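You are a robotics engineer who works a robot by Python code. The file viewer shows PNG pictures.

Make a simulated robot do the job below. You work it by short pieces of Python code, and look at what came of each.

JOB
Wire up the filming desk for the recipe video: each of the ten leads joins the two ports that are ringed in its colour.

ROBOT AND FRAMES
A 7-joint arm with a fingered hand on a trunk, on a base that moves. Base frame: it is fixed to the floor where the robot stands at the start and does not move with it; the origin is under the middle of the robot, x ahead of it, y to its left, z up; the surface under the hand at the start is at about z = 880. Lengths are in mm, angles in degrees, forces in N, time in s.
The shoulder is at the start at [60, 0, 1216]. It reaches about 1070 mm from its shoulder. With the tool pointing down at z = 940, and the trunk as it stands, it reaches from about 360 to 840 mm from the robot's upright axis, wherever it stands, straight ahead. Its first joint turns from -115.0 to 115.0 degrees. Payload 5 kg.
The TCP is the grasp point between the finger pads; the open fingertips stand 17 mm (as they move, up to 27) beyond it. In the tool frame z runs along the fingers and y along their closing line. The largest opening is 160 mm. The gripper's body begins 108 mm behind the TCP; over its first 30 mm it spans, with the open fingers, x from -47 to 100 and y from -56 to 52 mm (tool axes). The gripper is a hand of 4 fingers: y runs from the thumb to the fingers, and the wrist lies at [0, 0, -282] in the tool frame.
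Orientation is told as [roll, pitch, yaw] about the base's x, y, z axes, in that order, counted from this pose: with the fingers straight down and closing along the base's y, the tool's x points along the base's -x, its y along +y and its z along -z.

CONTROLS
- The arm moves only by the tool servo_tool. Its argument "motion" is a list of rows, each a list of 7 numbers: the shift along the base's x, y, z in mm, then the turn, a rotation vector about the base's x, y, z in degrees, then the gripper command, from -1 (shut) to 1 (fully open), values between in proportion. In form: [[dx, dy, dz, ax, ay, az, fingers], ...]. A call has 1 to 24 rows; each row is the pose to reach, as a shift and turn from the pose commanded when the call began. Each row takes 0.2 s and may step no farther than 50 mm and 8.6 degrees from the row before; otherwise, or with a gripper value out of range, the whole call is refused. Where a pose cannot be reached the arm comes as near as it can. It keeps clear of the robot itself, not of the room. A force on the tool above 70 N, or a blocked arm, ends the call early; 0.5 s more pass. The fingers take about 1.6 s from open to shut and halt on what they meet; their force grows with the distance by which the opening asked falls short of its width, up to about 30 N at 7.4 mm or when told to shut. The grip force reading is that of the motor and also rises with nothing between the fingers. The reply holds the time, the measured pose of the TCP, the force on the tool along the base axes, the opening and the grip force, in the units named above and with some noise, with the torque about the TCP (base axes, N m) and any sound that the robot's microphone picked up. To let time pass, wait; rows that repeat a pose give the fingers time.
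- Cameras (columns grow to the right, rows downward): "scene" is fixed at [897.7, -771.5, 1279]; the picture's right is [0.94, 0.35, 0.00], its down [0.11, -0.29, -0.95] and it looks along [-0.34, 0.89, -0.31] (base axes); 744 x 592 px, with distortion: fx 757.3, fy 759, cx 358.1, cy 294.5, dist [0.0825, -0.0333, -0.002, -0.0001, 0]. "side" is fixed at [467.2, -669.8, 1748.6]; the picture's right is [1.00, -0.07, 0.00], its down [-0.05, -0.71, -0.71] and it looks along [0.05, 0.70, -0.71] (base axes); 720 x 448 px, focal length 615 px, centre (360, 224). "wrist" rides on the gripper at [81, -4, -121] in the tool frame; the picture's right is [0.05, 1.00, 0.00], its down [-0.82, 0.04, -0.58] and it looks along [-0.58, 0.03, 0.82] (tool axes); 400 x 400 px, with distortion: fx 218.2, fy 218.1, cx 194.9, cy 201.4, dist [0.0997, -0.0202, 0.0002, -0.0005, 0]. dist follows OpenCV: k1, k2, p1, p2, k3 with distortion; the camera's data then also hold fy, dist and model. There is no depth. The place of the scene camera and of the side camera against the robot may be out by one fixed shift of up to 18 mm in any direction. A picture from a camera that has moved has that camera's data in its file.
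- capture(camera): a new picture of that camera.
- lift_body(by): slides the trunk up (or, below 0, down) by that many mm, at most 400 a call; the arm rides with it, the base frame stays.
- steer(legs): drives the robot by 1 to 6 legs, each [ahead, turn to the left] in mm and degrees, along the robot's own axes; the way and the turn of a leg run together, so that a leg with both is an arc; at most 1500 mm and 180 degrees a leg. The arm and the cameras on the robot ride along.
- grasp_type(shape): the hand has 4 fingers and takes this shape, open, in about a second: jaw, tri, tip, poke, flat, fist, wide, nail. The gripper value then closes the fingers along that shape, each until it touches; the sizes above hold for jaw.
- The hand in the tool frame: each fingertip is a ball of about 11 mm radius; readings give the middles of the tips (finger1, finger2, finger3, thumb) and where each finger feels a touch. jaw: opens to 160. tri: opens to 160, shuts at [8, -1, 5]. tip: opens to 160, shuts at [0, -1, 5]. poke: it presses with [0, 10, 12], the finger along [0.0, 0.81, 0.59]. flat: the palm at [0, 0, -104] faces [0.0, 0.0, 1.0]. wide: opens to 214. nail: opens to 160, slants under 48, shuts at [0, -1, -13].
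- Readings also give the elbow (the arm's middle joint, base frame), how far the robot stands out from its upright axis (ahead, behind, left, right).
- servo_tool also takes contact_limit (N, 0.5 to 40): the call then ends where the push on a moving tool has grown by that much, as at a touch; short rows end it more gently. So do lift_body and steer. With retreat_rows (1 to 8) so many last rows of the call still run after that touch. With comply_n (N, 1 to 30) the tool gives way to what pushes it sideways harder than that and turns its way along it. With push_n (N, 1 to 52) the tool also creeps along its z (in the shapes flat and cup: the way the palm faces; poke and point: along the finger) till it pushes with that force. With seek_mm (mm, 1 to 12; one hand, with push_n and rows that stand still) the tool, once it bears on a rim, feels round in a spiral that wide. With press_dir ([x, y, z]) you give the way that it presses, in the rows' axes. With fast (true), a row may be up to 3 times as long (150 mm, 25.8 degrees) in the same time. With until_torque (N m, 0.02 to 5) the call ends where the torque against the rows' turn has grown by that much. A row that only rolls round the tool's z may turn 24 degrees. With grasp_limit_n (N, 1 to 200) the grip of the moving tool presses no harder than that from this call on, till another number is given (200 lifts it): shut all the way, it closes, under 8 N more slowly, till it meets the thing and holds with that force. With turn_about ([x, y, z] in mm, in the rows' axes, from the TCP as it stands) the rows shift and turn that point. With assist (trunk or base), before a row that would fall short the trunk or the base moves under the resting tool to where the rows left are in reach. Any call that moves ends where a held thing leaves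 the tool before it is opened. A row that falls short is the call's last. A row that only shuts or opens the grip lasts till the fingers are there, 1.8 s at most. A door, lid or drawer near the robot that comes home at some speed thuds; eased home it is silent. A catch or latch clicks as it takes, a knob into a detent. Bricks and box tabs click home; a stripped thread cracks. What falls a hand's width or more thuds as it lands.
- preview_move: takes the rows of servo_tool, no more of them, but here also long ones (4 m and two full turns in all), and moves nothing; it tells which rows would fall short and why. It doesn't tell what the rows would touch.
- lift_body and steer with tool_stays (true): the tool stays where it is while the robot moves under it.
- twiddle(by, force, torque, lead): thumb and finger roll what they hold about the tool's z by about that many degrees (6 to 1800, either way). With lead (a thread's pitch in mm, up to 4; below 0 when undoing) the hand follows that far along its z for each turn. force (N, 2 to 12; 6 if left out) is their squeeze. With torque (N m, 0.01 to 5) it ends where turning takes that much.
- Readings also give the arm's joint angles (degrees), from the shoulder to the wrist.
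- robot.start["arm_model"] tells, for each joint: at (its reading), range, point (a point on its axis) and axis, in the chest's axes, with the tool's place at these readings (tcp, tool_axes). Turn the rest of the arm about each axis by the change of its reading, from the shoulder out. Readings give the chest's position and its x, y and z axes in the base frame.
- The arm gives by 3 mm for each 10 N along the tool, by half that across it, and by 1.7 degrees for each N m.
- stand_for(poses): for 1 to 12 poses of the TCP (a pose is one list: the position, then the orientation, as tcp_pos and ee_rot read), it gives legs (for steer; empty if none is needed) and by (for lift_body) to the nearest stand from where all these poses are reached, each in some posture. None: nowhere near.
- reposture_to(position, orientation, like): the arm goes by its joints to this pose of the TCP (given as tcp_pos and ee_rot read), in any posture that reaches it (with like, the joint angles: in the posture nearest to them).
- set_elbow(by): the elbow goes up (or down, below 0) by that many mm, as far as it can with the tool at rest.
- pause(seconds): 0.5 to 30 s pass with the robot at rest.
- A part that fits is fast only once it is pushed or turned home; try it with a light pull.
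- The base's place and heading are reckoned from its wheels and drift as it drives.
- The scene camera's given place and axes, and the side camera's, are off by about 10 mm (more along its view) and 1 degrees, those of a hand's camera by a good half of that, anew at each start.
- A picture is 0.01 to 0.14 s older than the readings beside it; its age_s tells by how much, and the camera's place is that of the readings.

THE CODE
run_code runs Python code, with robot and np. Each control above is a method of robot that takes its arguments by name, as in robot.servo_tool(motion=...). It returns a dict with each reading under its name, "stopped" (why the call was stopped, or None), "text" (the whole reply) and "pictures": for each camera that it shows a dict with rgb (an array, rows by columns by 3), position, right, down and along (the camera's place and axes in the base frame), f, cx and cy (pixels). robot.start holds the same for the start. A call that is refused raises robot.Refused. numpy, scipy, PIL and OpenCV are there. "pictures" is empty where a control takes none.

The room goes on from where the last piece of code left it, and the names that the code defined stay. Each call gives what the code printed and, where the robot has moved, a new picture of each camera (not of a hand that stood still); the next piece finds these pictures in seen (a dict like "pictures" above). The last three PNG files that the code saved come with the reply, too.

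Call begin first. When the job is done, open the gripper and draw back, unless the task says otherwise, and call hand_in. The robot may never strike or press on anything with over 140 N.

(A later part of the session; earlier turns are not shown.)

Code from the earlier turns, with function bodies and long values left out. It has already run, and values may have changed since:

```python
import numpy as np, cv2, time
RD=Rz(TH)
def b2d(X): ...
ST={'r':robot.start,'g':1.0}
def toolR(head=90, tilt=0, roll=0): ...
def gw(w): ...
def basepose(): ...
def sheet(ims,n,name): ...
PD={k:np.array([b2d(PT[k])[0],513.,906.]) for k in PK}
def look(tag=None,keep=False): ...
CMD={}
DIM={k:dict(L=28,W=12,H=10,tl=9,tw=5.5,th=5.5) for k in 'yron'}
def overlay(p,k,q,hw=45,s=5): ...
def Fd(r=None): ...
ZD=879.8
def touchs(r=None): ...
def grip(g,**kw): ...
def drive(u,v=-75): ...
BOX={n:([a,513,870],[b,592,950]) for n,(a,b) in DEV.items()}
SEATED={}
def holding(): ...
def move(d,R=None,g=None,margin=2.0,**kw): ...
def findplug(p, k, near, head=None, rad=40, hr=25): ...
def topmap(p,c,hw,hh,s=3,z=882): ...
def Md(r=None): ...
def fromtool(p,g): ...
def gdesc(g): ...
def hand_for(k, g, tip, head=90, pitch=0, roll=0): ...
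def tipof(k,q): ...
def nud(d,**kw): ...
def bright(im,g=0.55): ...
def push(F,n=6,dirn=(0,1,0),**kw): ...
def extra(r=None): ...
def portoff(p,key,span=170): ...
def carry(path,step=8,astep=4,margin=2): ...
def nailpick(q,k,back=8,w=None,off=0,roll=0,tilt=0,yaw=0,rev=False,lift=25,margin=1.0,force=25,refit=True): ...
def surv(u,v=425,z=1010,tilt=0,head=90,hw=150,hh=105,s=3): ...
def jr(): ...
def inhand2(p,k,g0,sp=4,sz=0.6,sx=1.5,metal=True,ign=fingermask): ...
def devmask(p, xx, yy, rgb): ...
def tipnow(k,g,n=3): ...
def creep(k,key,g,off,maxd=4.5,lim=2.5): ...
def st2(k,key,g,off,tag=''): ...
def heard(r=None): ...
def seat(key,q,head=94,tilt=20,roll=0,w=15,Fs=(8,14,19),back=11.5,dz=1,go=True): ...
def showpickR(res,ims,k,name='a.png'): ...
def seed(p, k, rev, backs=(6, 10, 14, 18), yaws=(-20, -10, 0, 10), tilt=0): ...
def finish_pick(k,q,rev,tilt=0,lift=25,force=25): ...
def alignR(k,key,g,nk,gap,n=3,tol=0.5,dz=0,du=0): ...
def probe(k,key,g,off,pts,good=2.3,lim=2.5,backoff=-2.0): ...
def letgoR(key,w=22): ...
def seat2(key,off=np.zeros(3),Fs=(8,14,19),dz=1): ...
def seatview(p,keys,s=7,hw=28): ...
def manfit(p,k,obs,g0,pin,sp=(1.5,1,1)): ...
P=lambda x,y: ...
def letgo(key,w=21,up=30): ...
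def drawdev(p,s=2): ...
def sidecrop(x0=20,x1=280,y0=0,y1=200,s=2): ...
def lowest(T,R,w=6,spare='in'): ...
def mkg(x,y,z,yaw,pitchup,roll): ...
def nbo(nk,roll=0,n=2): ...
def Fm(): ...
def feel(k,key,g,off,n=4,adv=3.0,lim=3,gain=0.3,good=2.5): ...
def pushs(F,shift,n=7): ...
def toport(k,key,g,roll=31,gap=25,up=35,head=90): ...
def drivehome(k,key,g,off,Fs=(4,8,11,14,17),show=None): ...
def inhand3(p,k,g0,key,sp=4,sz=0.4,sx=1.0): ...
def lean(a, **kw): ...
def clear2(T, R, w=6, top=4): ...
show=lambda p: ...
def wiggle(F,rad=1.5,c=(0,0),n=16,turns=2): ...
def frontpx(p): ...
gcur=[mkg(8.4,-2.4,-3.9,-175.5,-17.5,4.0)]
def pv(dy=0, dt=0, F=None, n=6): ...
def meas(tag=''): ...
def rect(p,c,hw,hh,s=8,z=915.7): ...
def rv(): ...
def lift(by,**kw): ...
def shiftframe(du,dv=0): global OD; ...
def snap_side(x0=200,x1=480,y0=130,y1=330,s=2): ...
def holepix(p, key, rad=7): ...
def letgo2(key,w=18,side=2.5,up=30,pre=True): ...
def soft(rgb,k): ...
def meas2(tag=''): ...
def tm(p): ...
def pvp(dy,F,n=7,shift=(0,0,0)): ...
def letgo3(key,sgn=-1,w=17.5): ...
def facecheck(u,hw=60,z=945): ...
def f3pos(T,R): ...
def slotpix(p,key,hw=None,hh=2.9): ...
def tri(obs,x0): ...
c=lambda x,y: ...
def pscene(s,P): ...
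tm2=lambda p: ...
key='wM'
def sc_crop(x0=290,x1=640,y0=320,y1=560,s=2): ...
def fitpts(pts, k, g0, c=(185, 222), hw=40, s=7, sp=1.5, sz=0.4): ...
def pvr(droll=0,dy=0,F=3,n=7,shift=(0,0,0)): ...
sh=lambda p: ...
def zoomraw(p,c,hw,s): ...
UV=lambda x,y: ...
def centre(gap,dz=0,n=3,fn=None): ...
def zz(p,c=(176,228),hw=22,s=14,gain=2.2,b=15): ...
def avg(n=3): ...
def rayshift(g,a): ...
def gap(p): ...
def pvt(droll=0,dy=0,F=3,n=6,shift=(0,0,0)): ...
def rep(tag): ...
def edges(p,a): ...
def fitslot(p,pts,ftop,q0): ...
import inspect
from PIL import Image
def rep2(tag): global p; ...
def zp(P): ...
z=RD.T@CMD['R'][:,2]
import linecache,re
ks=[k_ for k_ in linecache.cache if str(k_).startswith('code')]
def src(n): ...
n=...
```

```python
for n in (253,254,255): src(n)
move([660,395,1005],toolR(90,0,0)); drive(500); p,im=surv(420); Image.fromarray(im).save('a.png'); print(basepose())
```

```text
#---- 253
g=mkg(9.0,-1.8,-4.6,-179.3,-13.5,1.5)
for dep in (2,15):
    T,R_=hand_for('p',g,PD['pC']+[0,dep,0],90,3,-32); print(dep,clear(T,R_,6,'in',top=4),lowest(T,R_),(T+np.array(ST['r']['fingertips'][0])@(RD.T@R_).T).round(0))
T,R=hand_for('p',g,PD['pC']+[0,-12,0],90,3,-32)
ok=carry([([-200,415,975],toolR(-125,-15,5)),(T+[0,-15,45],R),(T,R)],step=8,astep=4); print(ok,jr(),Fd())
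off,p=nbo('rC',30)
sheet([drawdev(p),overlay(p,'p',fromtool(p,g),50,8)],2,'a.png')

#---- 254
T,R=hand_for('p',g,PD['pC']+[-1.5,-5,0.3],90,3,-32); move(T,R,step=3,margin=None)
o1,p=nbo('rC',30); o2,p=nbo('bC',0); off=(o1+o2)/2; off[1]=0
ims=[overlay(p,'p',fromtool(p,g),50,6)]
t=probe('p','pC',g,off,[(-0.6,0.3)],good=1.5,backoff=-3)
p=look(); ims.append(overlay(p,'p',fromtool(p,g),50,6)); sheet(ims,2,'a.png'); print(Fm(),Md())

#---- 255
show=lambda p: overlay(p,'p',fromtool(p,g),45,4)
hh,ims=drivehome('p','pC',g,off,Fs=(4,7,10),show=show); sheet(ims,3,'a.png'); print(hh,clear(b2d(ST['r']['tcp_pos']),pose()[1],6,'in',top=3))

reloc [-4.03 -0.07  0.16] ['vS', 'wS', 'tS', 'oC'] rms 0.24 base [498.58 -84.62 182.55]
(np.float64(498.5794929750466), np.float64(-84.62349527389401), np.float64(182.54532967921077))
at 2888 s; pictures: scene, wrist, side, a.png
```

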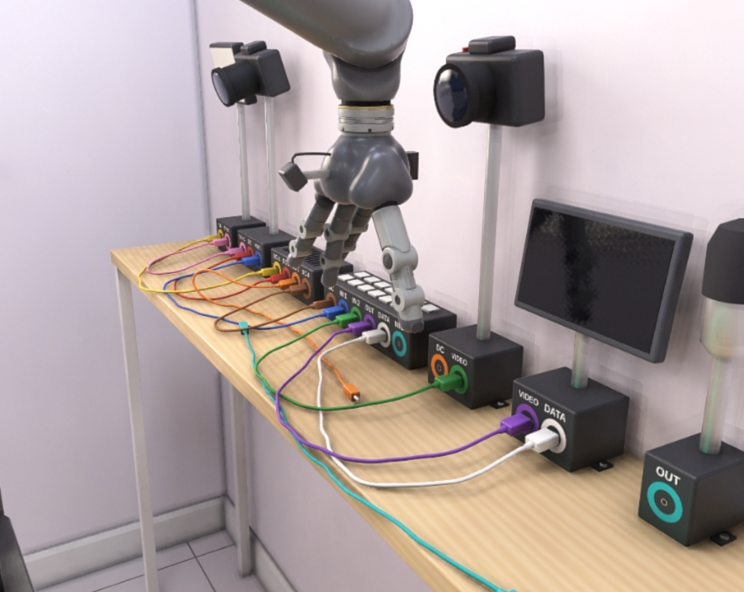

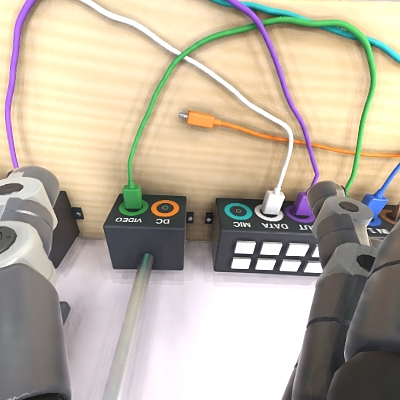

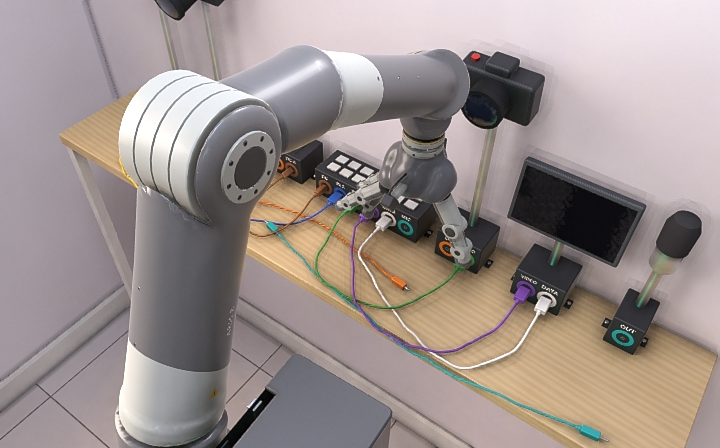

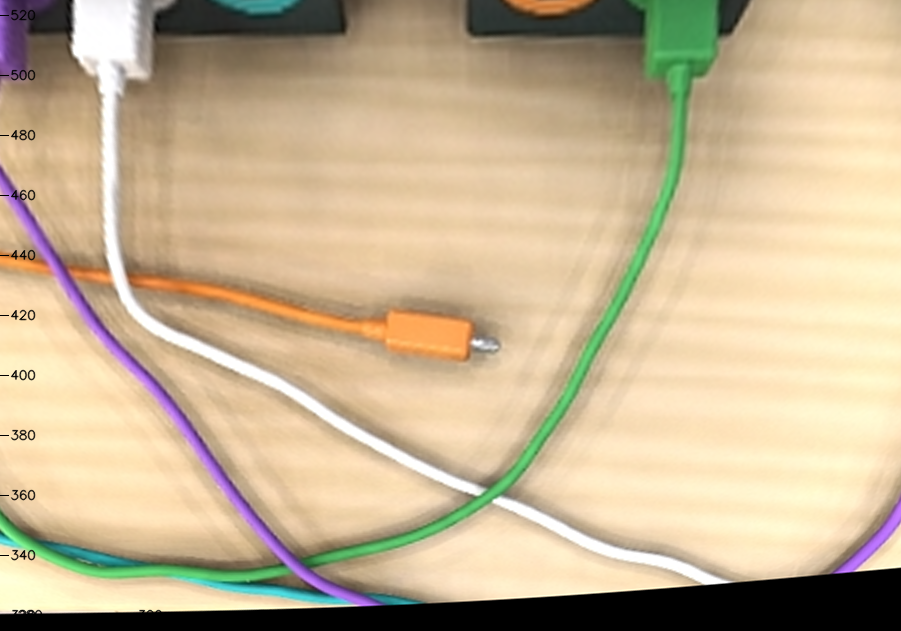

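```python
k='o'; key='oC'
qo,e,sc=findplug(p,'o',(413,413),-8,rad=12,hr=15); print(qo,e,sc)
print({n:(np.round(a).tolist(),np.round(b).tolist()) for n,(a,b) in BOX.items() if not n.startswith('plug')})
gt=mkg(9.5,-2.1,-4.5,-179,-13.5,2.5)
for roll in (-12,-16,-20,-25,-30,-35):
    for dep in (2,9):
        T,R=hand_for(k,gt,PD[key]+[0,dep,0],90,0,roll); print(roll,dep,T.round(1),clear2(T,R,6,top=5))
print(DIM['o'])
```

```text
[413.   412.45 885.7   -7.45   0.     0.  ] 0.11623582822705732 0.8952865
{'light': ([-338, 513, 870], [-253, 592, 950]), 'cam1': ([-216.0, 513.0, 870.0], [-94.0, 592.0, 950.0]), 'power': ([-56.0, 513.0, 870.0], [105.0, 592.0, 950.0]), 'switch': ([147.0, 513.0, 870.0], [384.0, 592.0, 950.0]), 'cam2': ([428.0, 513.0, 870.0], [513.0, 592.0, 950.0]), 'mon': ([583.0, 513.0, 870.0], [668.0, 592.0, 950.0]), 'mic': ([754.0, 513.0, 870.0], [801.0, 592.0, 950.0]), 'keys': ([152, 520, 940], [378, 590, 957]), 'wall': ([-900, 597, 0], [1500, 900, 2500]), 'lens1': ([-187, 469, 1179], [-121, 560, 1243]), 'body1': ([-215, 533, 1190], [-94, 595, 1290]), 'lens2': ([437, 496, 1195], [503, 560, 1263]), 'body2': ([408, 535, 1195], [532, 597, 1300]), 'lightp': ([-358, 528, 1173], [-230, 575, 1282]), 'michead': ([750, 520, 1000], [805, 597, 1190]), 'pole0': ([-303, 547, 950], [-288, 563, 1180]), 'pole1': ([-163, 547, 950], [-147, 563, 1200]), 'pole2': ([462, 547, 950], [478, 563, 1200]), 'pole3': ([617, 547, 950], [635, 565, 1010]), 'pole4': ([768, 540, 950], [786, 563, 1010]), 'screen0': ([529.0, 542.0, 1008.0], [723, 595, 1030]), 'screen1': ([529.0, 546.0, 1030.0], [723, 595, 1050]), 'screen2': ([529.0, 550.0, 1050.0], [723, 595, 1070]), 'screen3': ([529.0, 554.0, 1070.0], [723, 595, 1095]), 'screen4': ([529.0, 559.0, 1095.0], [723, 595, 1130])}
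-12 2 [454.6 484.  903.9] [(1.6, 'finger', 'pluggC'), (5.0, 'finger', 'srgC'), (16.7, 'f1', 'cam2'), (19.8, 'thumb', 'desk'), (24.2, 'cam', 'pole2')]
-12 9 [454.6 491.  903.9] [(0.4, 'finger', 'pluggC'), (5.0, 'finger', 'srgC'), (12.7, 'thumb', 'cam2'), (18.6, 'thumb', 'switch'), (19.8, 'thumb', 'desk')]
-16 2 [455.  484.  904.2] [(3.1, 'finger', 'pluggC'), (7.3, 'finger', 'srgC'), (16.2, 'f1', 'cam2'), (17.0, 'thumb', 'desk'), (24.9, 'thumb', 'switch')]
-16 9 [455.  491.  904.2] [(2.2, 'finger', 'pluggC'), (7.3, 'finger', 'srgC'), (12.7, 'thumb', 'cam2'), (17.0, 'thumb', 'desk'), (18.1, 'thumb', 'switch')]
-20 2 [455.4 484.  904.4] [(4.7, 'finger', 'pluggC'), (9.5, 'finger', 'srgC'), (14.2, 'thumb', 'desk'), (16.0, 'f1', 'cam2'), (24.6, 'thumb', 'switch')]
-20 9 [455.4 491.  904.4] [(3.9, 'finger', 'pluggC'), (9.5, 'finger', 'srgC'), (12.7, 'thumb', 'cam2'), (14.2, 'thumb', 'desk'), (17.8, 'thumb', 'switch')]
-25 2 [455.9 484.  904.8] [(6.7, 'finger', 'pluggC'), (10.7, 'thumb', 'desk'), (12.3, 'finger', 'srgC'), (15.7, 'f1', 'cam2'), (24.4, 'thumb', 'switch')]
-25 9 [455.9 491.  904.8] [(6.0, 'finger', 'pluggC'), (10.7, 'thumb', 'desk'), (12.3, 'finger', 'srgC'), (12.7, 'thumb', 'cam2'), (17.5, 'thumb', 'switch')]
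-30 2 [456.3 484.  905.3] [(7.3, 'thumb', 'desk'), (8.7, 'finger', 'pluggC'), (13.6, 'f1', 'cam2'), (14.6, 'finger', 'srgC'), (24.3, 'thumb', 'switch')]
-30 9 [456.3 491.  905.3] [(7.3, 'thumb', 'desk'), (8.1, 'finger', 'pluggC'), (12.7, 'thumb', 'cam2'), (14.7, 'finger', 'srgC'), (17.4, 'thumb', 'switch')]
-35 2 [456.7 484.  905.7] [(3.9, 'thumb', 'desk'), (10.7, 'finger', 'pluggC'), (13.2, 'f1', 'cam2'), (16.7, 'finger', 'srgC'), (24.3, 'thumb', 'switch')]
-35 9 [456.7 491.  905.7] [(3.9, 'thumb', 'desk'), (10.2, 'finger', 'pluggC'), (12.7, 'thumb', 'cam2'), (16.8, 'finger', 'srgC'), (17.4, 'thumb', 'switch')]
{'L': 27.6, 'W': 11.4, 'H': 11.8, 'tl': 9, 'tw': 5.5, 'th': 5.5}
at 2888 s; pictures: none, as the robot has not moved
```

```python
grip(gw(22),grasp_limit_n=200)
move([415,400,1000],toolR(45)); move([415,400,1000],toolR(-30)); move([415,400,1000],toolR(-100)); move([410,405,975],toolR(-150,-6)); move([404,412,945],toolR(qo[3]-180,-13,2.5)); print(jr())
res,ims=nailpick(qo,'o',back=9,w=21.5,off=0,roll=2.5,tilt=-13,yaw=0,rev=True,force=22,lift=25)
showpickR(res,ims,'o')
```

```text
([100.0, -360.0], [41.9, 31.6, -52.0, 102.5, -7.2, 73.4, 162.0])
refit [-0.25  1.29] -1.5 0.21
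down [405.11 413.11 880.7 ] F [-0.28 -0.75  4.  ] tips [27.67 13.83 11.03 13.38] [None, None, None, -16.3]
shut 5.8 22.3 [None, [0.4, 3.5, -12.5], [-32.4, 96.7, -3.5], [0.3, -7.9, -13.2]]
on desk: centre(tool) [ 8.61 -2.1  -3.26] yaw 179.8 pitchup -13.0 roll 2.9 0.30
lifted : centre(tool) [ 9.01 -2.11 -3.38] yaw 179.2 pitchup -13.5 roll 2.1 0.20 w 5.5 [None, [0.3, 3.9, -12.3], None, [-0.4, -8.0, -11.8]]
at 2913 s; pictures: scene, wrist, side, a.png
```

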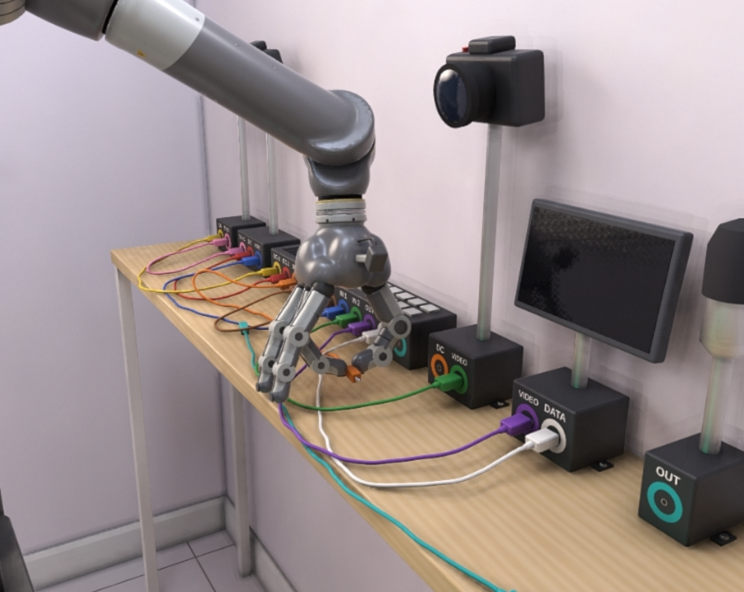

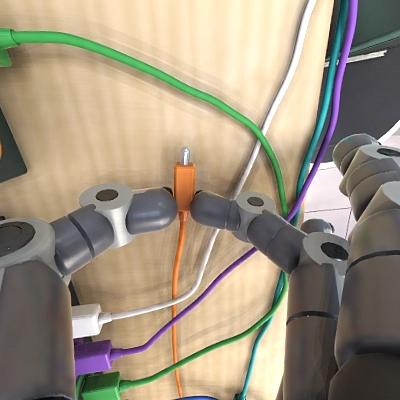

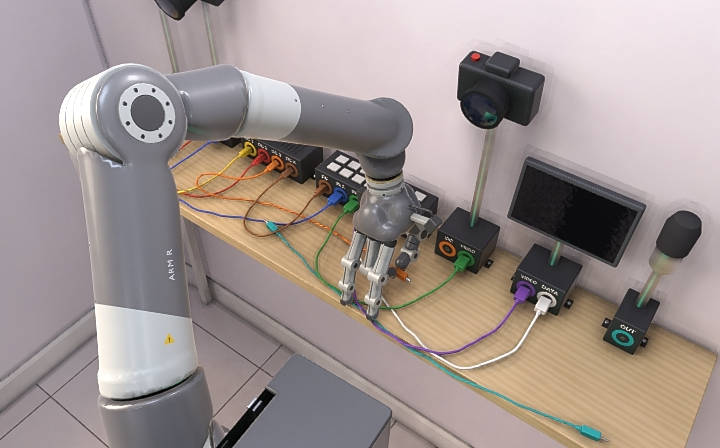

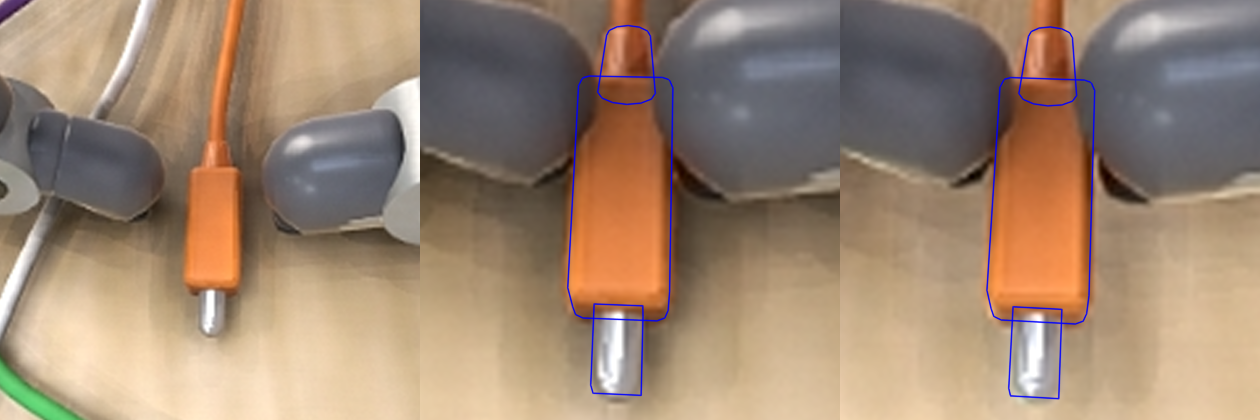

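```python
g=res[1]; R=CMD['R']
for d in ([440,408,918],[480,404,922],[520,400,925]):
    r=move(d,R,step=8,contact_limit=2.5); print(d,Fd(),ST['r']['grip_width'],r['stopped'],touchs())
    if r['stopped'] or not holding(): break
p=look(); g2,qq,e=inhand2(p,k,g,sp=2,sz=0.3); print(gdesc(g2),e)
```

```text
[440, 408, 918] [ 0.23  0.97 -0.2 ] 5.5 None [None, [0.3, 4.5, -11.9], None, [0.1, -8.6, -12.1]]
[480, 404, 922] [ 0.75 -0.28 -0.7 ] 5.5 None [None, [0.0, 3.9, -11.4], None, [0.2, -7.9, -12.2]]
[520, 400, 925] [-0.5  -0.02 -0.5 ] 5.5 None [None, [0.3, 4.2, -11.4], None, [-0.2, -8.4, -11.8]]
centre(tool) [ 9.22 -2.24 -3.43] yaw 179.2 pitchup -13.9 roll 5.0 0.21806143538907996
at 2920 s; pictures: scene, wrist, side
```

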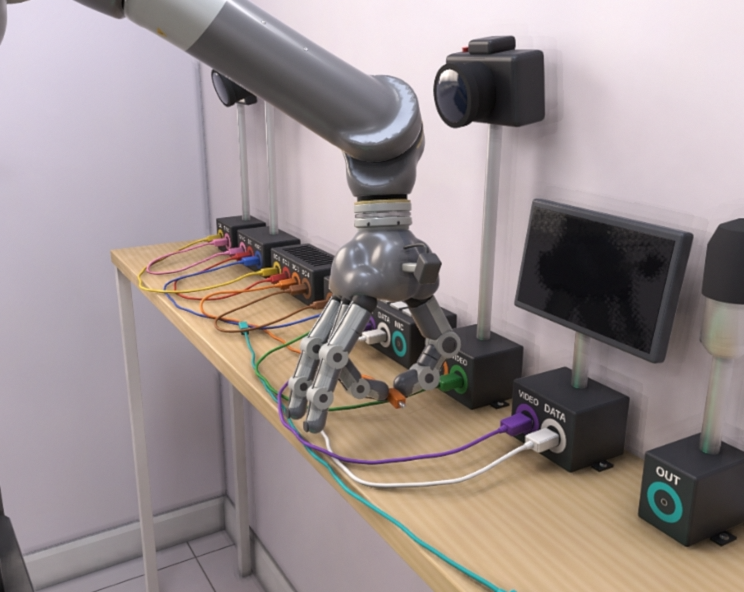

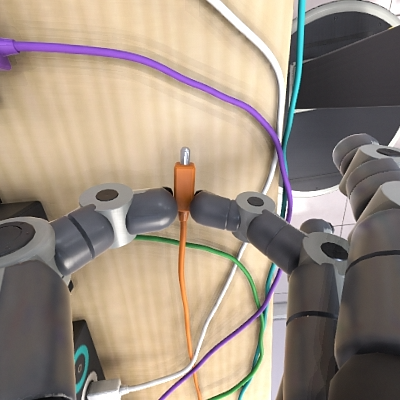

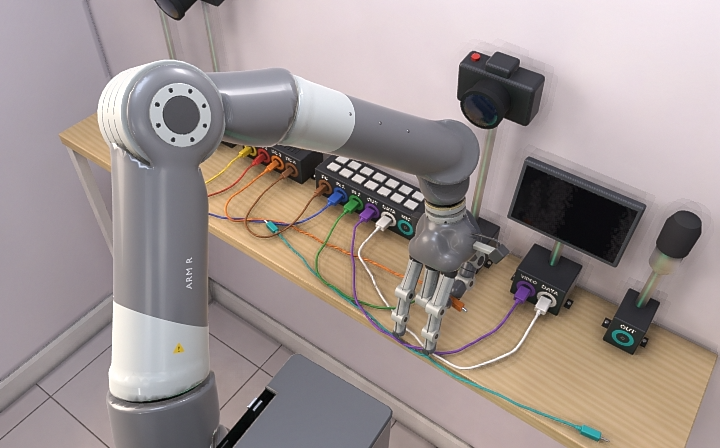

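```python
g=mkg(9.1,-2.15,-3.4,179.2,-13.6,2.5)
T,R=hand_for(k,g,PD[key]+[0,-14,0.5],90,1,-21)
ok=carry([([495,410,935],toolR(-150,-13,6)),([470,430,935],toolR(-115,-13,14)),(T+[0,-12,15],R),(T,R)],step=8,astep=4); print(ok,jr(),Fd())
off,p=nbo('gC',0); print(portoff(p,key),holepix(p,key))
g2,qq,e=inhand2(p,k,g,sp=0.8,sz=0.15,ign=devmask); print(gdesc(g2),e)
sheet([drawdev(p),overlay(p,k,fromtool(p,g),50,8)],2,'a.png')
```

```text
True ([170.0, -290.0], [46.5, 29.8, -43.0, 112.1, -19.2, 39.3, 92.6]) [0.53 0.31 0.5 ]
neighbour offset [[-0.9, 1.9, 0.0], [-0.9, 1.9, 0.0]] 0.25
None (array([-4. ,  0. , -4.5]), np.float32(0.33838463))
centre(tool) [ 8.55 -1.83 -3.4 ] yaw -180.0 pitchup -13.6 roll 2.4 0.16669874280917857
at 2927 s; pictures: scene, wrist, side, a.png
```

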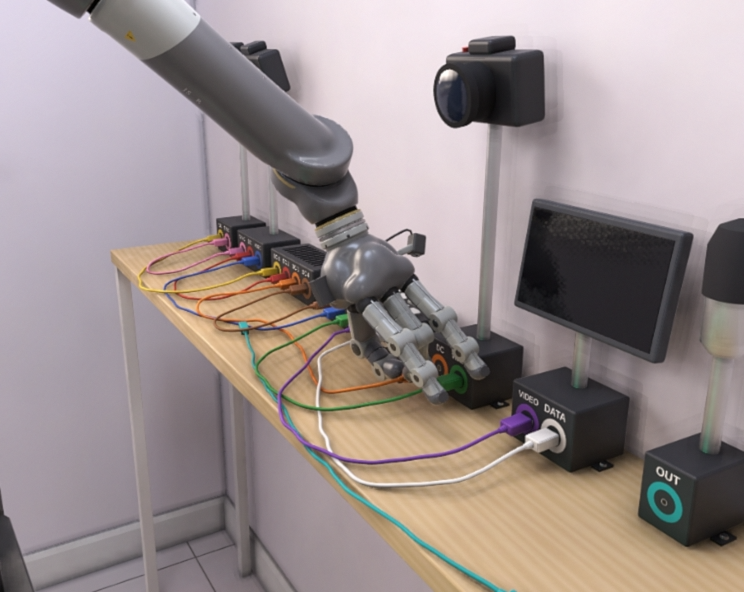

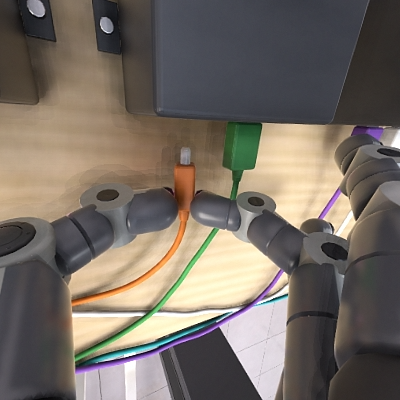

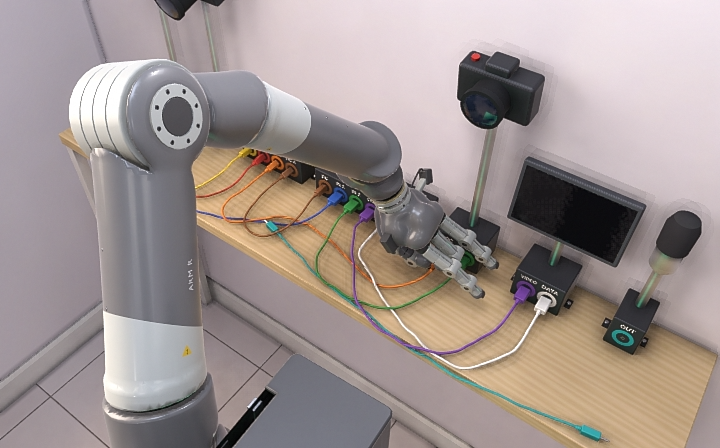

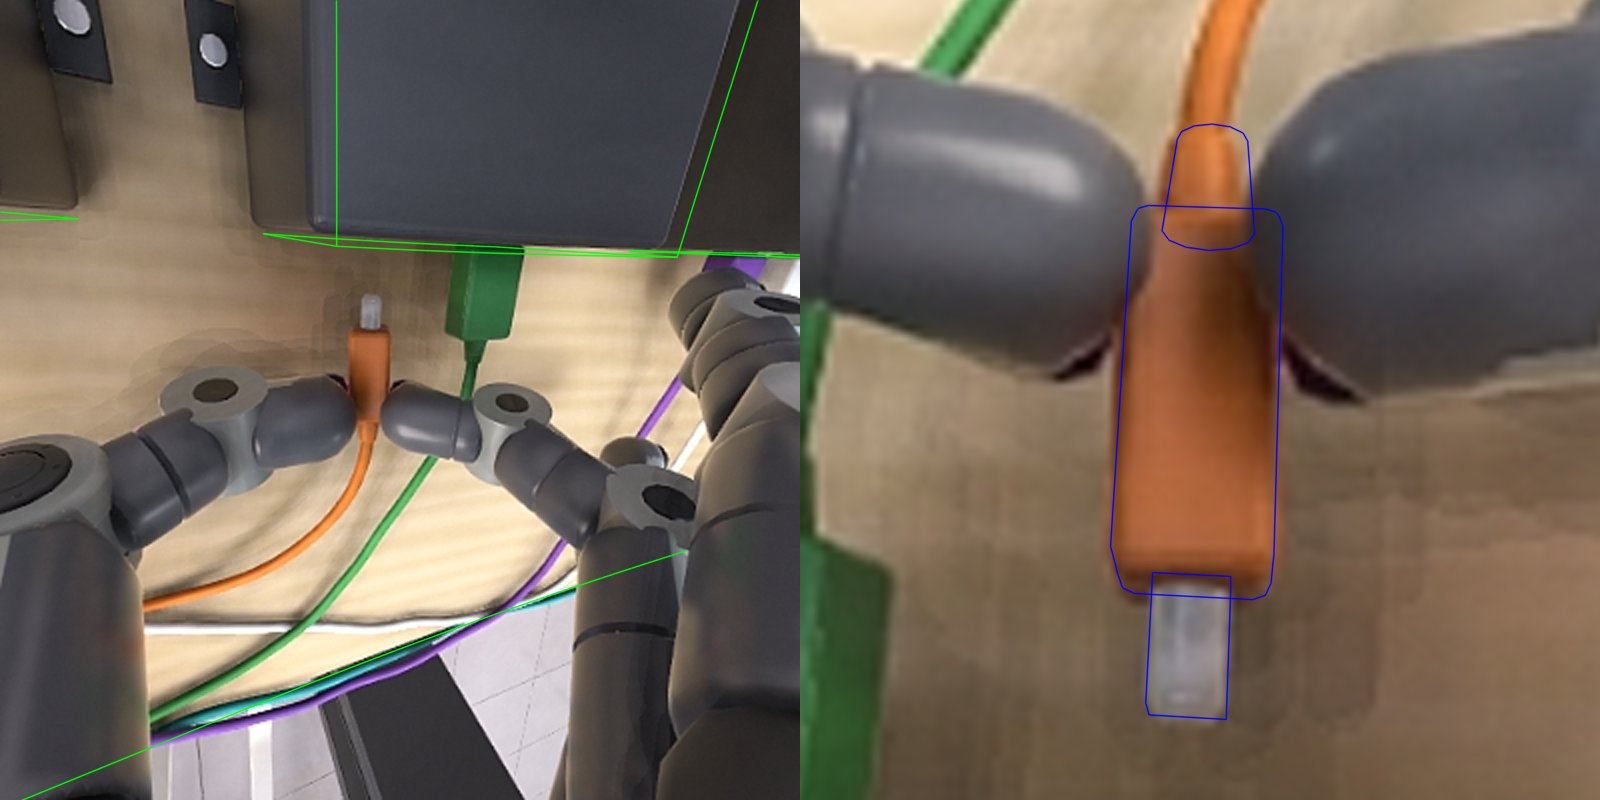

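```python
g=mkg(8.7,-1.9,-3.4,179.8,-13.6,2.5); gcur[0]=g
T,R=hand_for(k,g,PD[key]+[-1.2,-4,0.3],90,1,-21); move(T,R,step=3,margin=None)
o1,p=nbo('gC',0); off=np.array([o1[0]-0.3,1.2,0])
ims=[overlay(p,k,fromtool(p,g),50,6)]
t=probe(k,key,g,off,[(-0.2,0.3),(-1.8,0.3),(-0.8,-1.4),(-0.8,2.0),(1.4,0.3)],good=1.8,backoff=-3); print(t)
p=look(); ims.append(overlay(p,k,fromtool(p,g),50,6)); sheet(ims,2,'a.png'); print(Fm(),Md())
```

```text
neighbour offset [[-0.8, 3.7, 0.0], [-0.8, 3.7, 0.0]] 0.44
  creep -> [-0.13 -0.22 -0.29] stopped F [ 0.29 -0.67  0.  ] M [0.02 0.01 0.03] [1, 3] 13.5
  creep -> [-1.72  0.12  0.78] stopped F [0.88 0.34 0.3 ] M [-0.02  0.04 -0.05] [1, 3] 13.1
  creep -> [-0.88  0.63 -1.39] stopped F [ 0.46 -1.18  0.1 ] M [ 0.03  0.01 -0.03] [1, 3] 13.2
  creep -> [-0.34  0.2   2.13] stopped F [-0.23 -0.19 -0.1 ] M [-0.04 -0.    0.03] [1, 3] 14.1
  creep -> [-0.17  0.51  1.15] stopped F [-1.04  0.31 -0.3 ] M [ 0.    0.04 -0.03] [1, 3] 14.0
None
[-0.59  0.55  0.  ] [-0.   -0.03  0.05]
at 2947 s; pictures: scene, wrist, side, a.png
```

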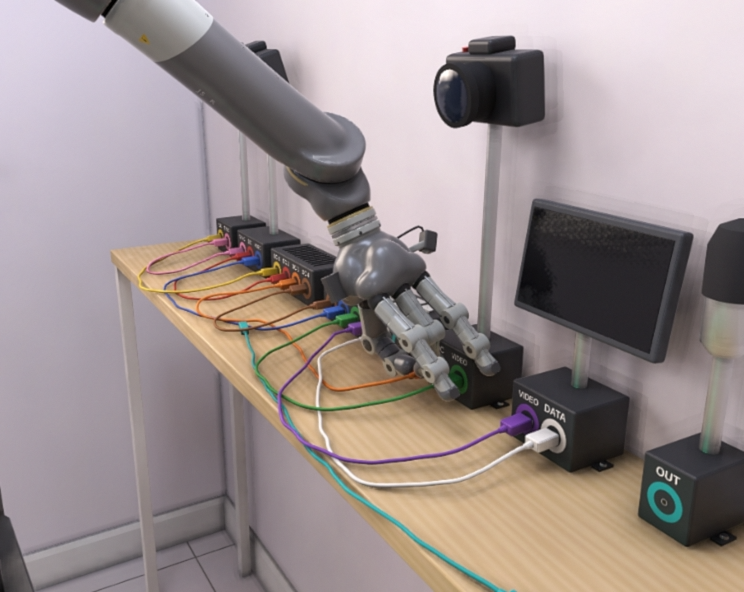

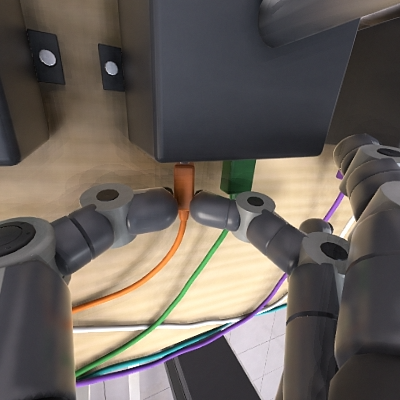

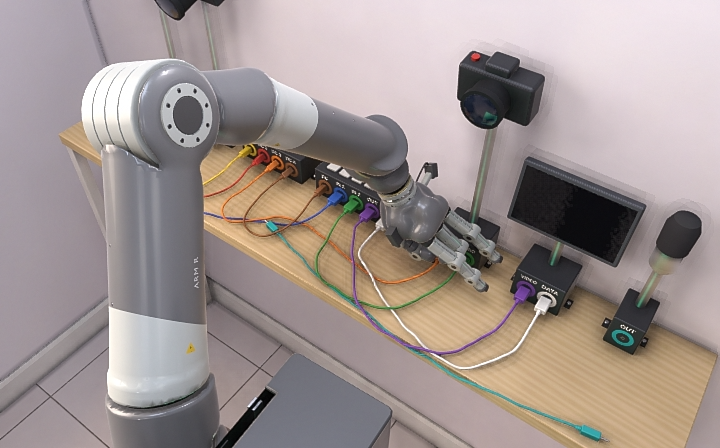

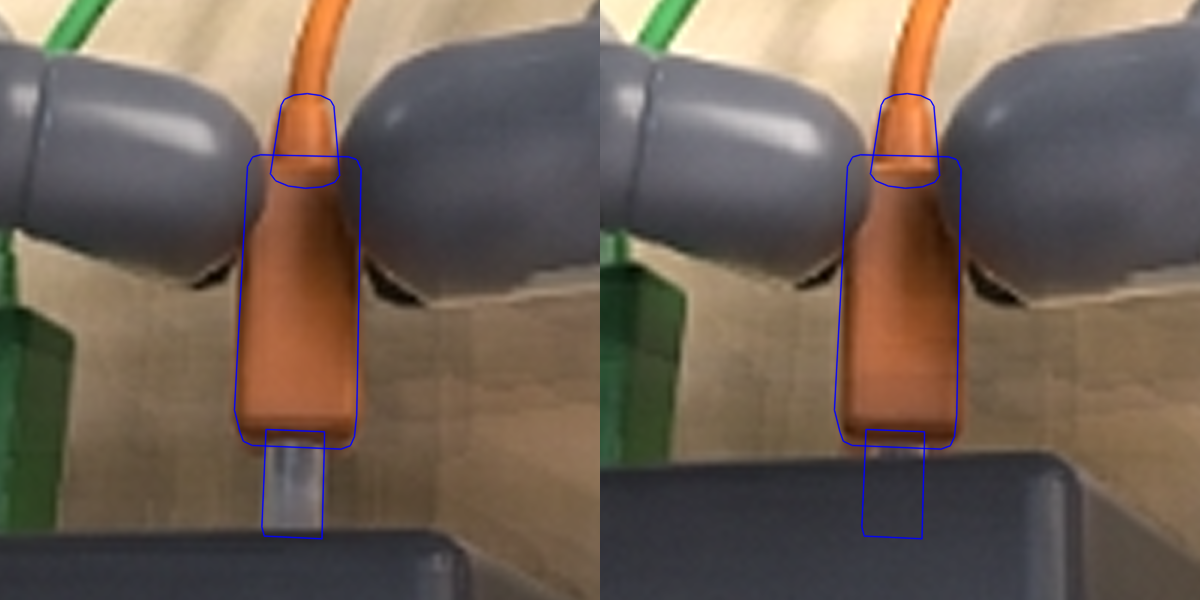

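```python
t=tipnow(k,g,1)-PD[key]-off; nud([-t[0],-9-t[1],0.3-t[2]],step=2)
p=avg(3); print(b2d(p['X']),tipof(k,fromtool(p,g))-PD[key], b2d(p['position']) if 'position' in p else None)
a=np.array(bright(topmap(p,(440,510),80,40,s=6,z=ZD),0.6)); b=np.array(bright(topmap(p,(470,500),80,40,s=6,z=915.5),0.6))
sheet([a,b],1,'a.png')
```

```text
[454.32 475.18 905.8 ] [-0.65 -7.44  0.6 ] [ 396.95  523.11 1030.3 ]
at 2948 s; pictures: scene, wrist, side, a.png
```

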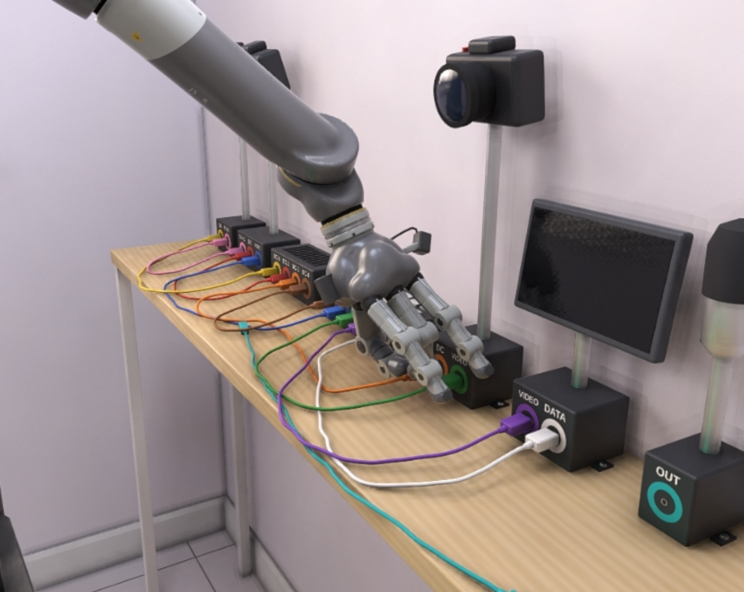

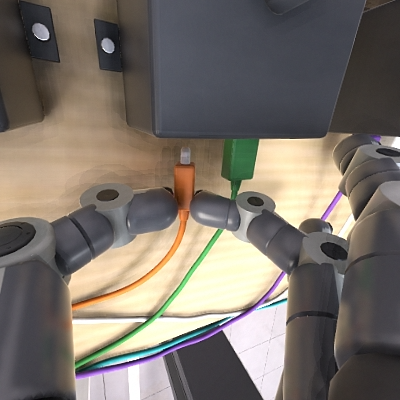

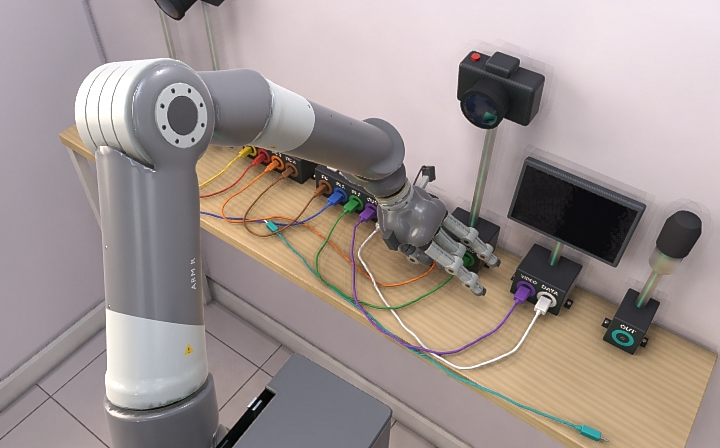

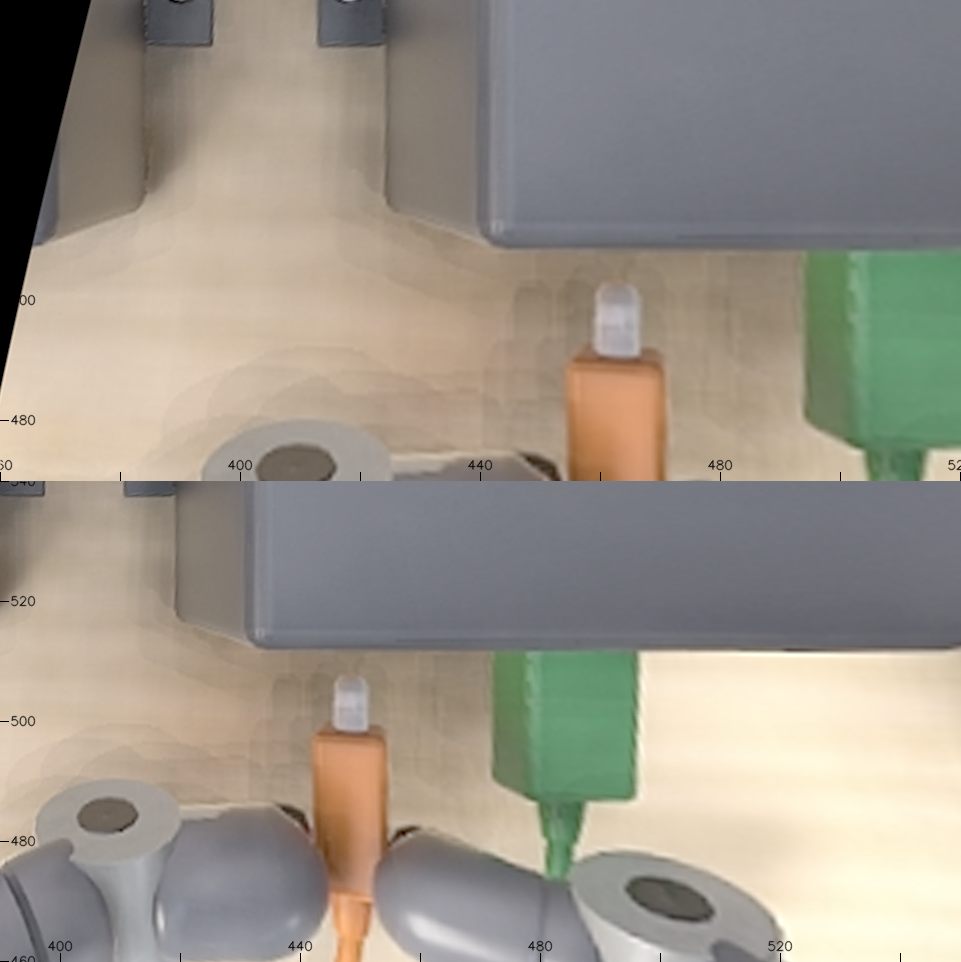

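```python
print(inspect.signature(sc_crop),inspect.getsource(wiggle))
t=tipnow(k,g,1)-PD[key]-off; nud([-0.6-t[0],-2.5-t[1],-0.5-t[2]],step=2); print(tipnow(k,g,2)-PD[key]-off)
acc=[]
for i in range(6):
    r=robot.capture(camera='scene'); acc.append(np.asarray(r['pictures']['scene']['rgb'],float))
a=np.mean(acc,0); Image.fromarray(np.clip(cv2.resize(a[335:405,395:475],None,fx=11,fy=11,interpolation=cv2.INTER_CUBIC)*1.4,0,255).astype(np.uint8)).save('a.png')
```

```text
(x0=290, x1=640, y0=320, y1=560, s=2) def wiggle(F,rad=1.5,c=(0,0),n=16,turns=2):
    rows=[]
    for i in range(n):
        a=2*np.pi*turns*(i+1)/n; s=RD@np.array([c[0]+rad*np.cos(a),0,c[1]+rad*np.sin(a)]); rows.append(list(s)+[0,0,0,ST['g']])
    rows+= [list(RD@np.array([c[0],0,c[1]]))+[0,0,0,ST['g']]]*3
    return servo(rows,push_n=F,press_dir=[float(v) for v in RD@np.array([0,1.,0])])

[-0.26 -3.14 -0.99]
at 2949 s; pictures: scene, wrist, side, a.png
```

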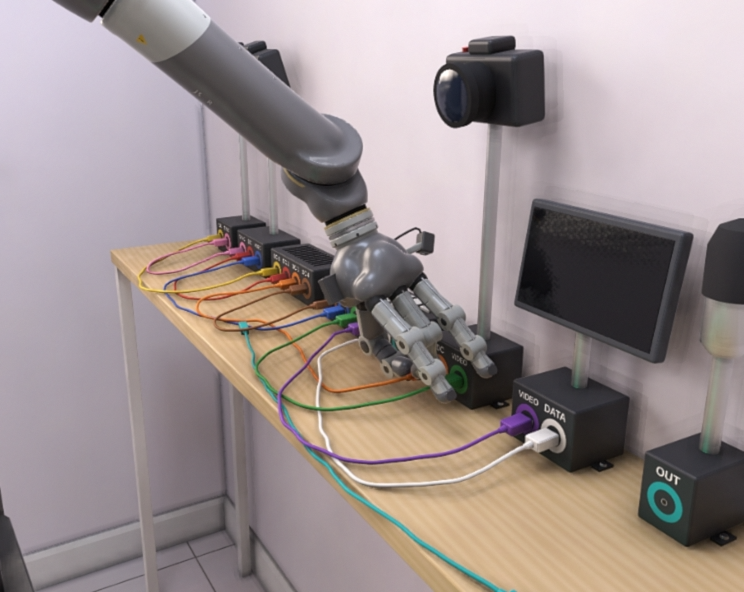

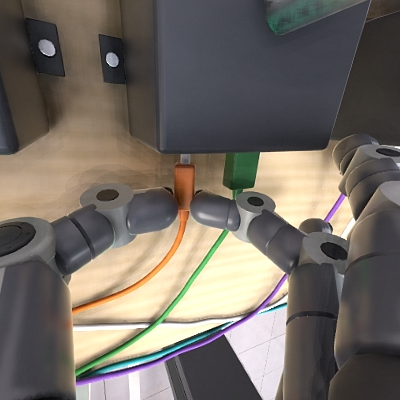

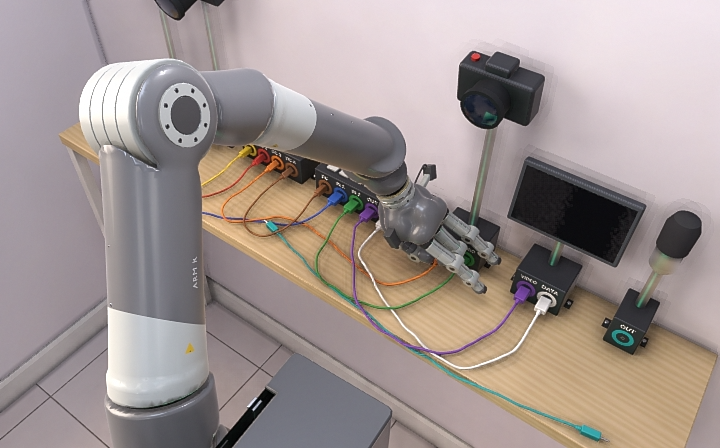

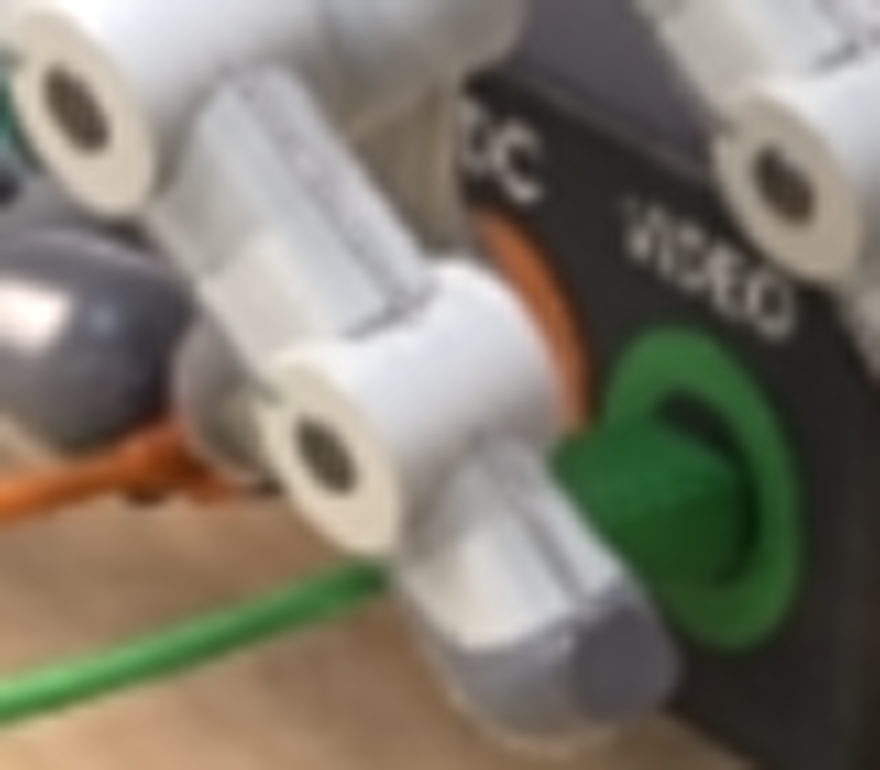

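```python
t=creep(k,key,g,off,lim=2.5)
push(3,n=5); t=st2(k,key,g,off,'p3')
if t[1]<2.2:
    wiggle(3.5,rad=1.5); t=st2(k,key,g,off,'wig')
p,t,q=meas2('m'); sheet([overlay(p,k,fromtool(p,g),50,6)],1,'a.png')
```

```text
creep -> [-0.16  0.48 -2.43] stopped F [0.76 0.5  1.3 ] M [ 0.01 -0.01 -0.05] [1, 3] 14.1
  p3 tip [-0.04  0.63 -1.17] F [ 0.46 -3.38  1.  ] M [ 0.03 -0.03 -0.02] [1, 3] w 4.8 22.3 []
  wig tip [ 0.34  1.71 -0.34] F [ 1.84 -2.37  0.6 ] M [ 0.02  0.04 -0.02] [1, 3] w 4.9 22.5 []
m tip [ 0.38  2.16 -0.19] ypr [ 89.6   1.  -20.5] | centre(tool) [ 9.17 -1.92 -3.4 ] yaw 179.5 pitchup -13.6 roll 2.6 e 0.19 F [ 1.84 -2.37  0.6 ] M [ 0.02  0.04 -0.02] [1, 3] 4.9 22.5 []
at 2956 s; pictures: scene, wrist, side, a.png
```

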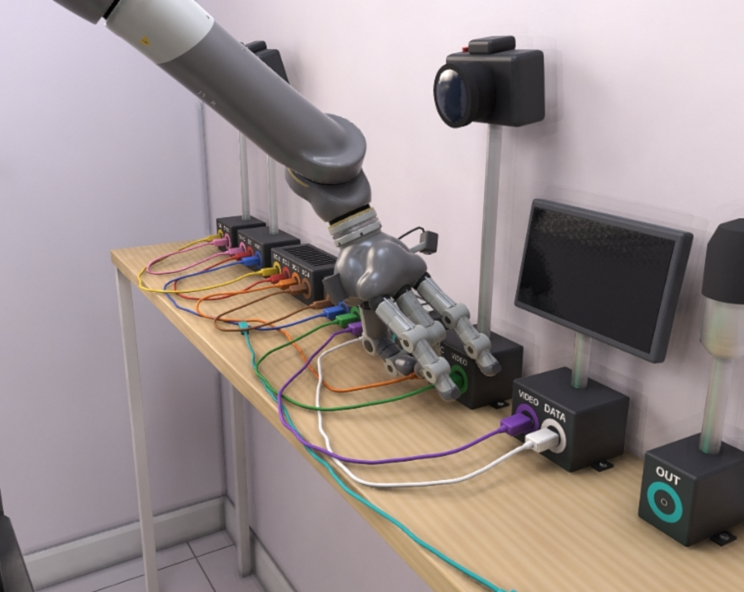

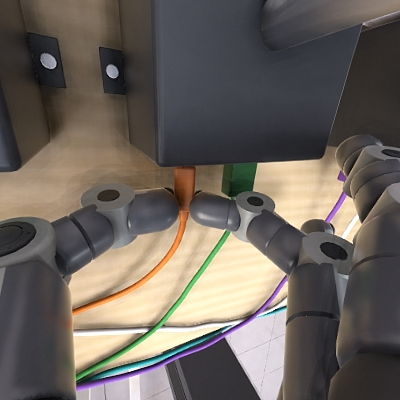

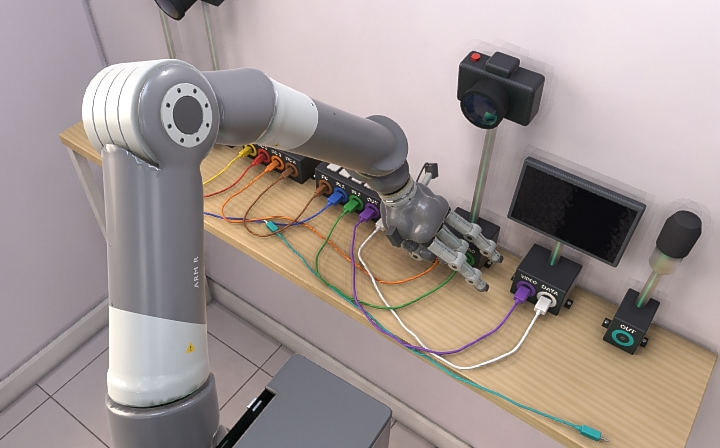

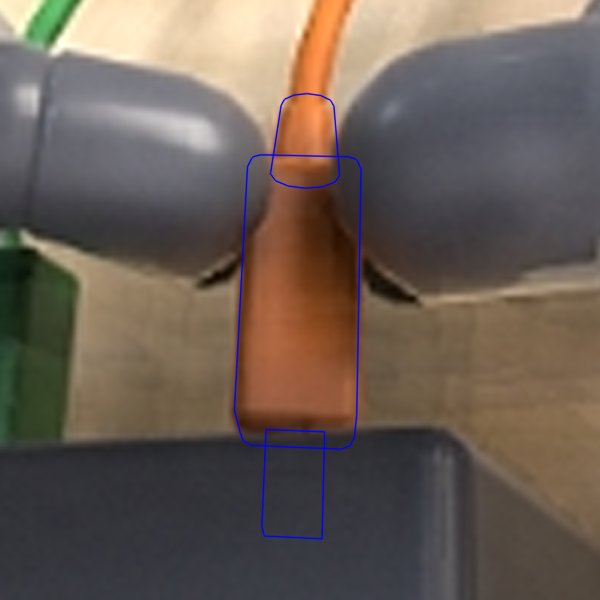

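```python
g=gcur[0]
show=lambda p: overlay(p,k,fromtool(p,g),45,4)
hh,ims=drivehome(k,key,g,off,Fs=(4,7,10,13,16),show=show); sheet(ims,3,'a.png'); print(hh,clear2(b2d(ST['r']['tcp_pos']),CMD['R'],6,top=3))
```

```text
4 tip [ 0.46  2.33 -0.19] F [-0.31 -5.58 -0.5 ] M [0.04 0.01 0.01] [1, 3] w 4.9 22.6 []
  7 tip [0.49 3.45 0.13] F [ 0.24 -5.78  0.3 ] M [0.06 0.02 0.02] [1, 3] w 4.9 22.6 []
  10 tip [ 0.35  4.97 -0.09] F [  0.47 -10.13   0.3 ] M [0.06 0.01 0.02] [1, 3] w 5.0 22.0 []
  13 tip [0.25 9.   0.44] F [ -0.46 -11.68   0.7 ] M [ 0.08 -0.04  0.04] [1, 3] w 5.0 22.4 ['heard: snap']
True [(5.9, 'finger', 'pluggC'), (11.7, 'finger', 'srgC'), (11.7, 'thumb', 'cam2')]
at 2963 s; pictures: scene, wrist, side, a.png
```

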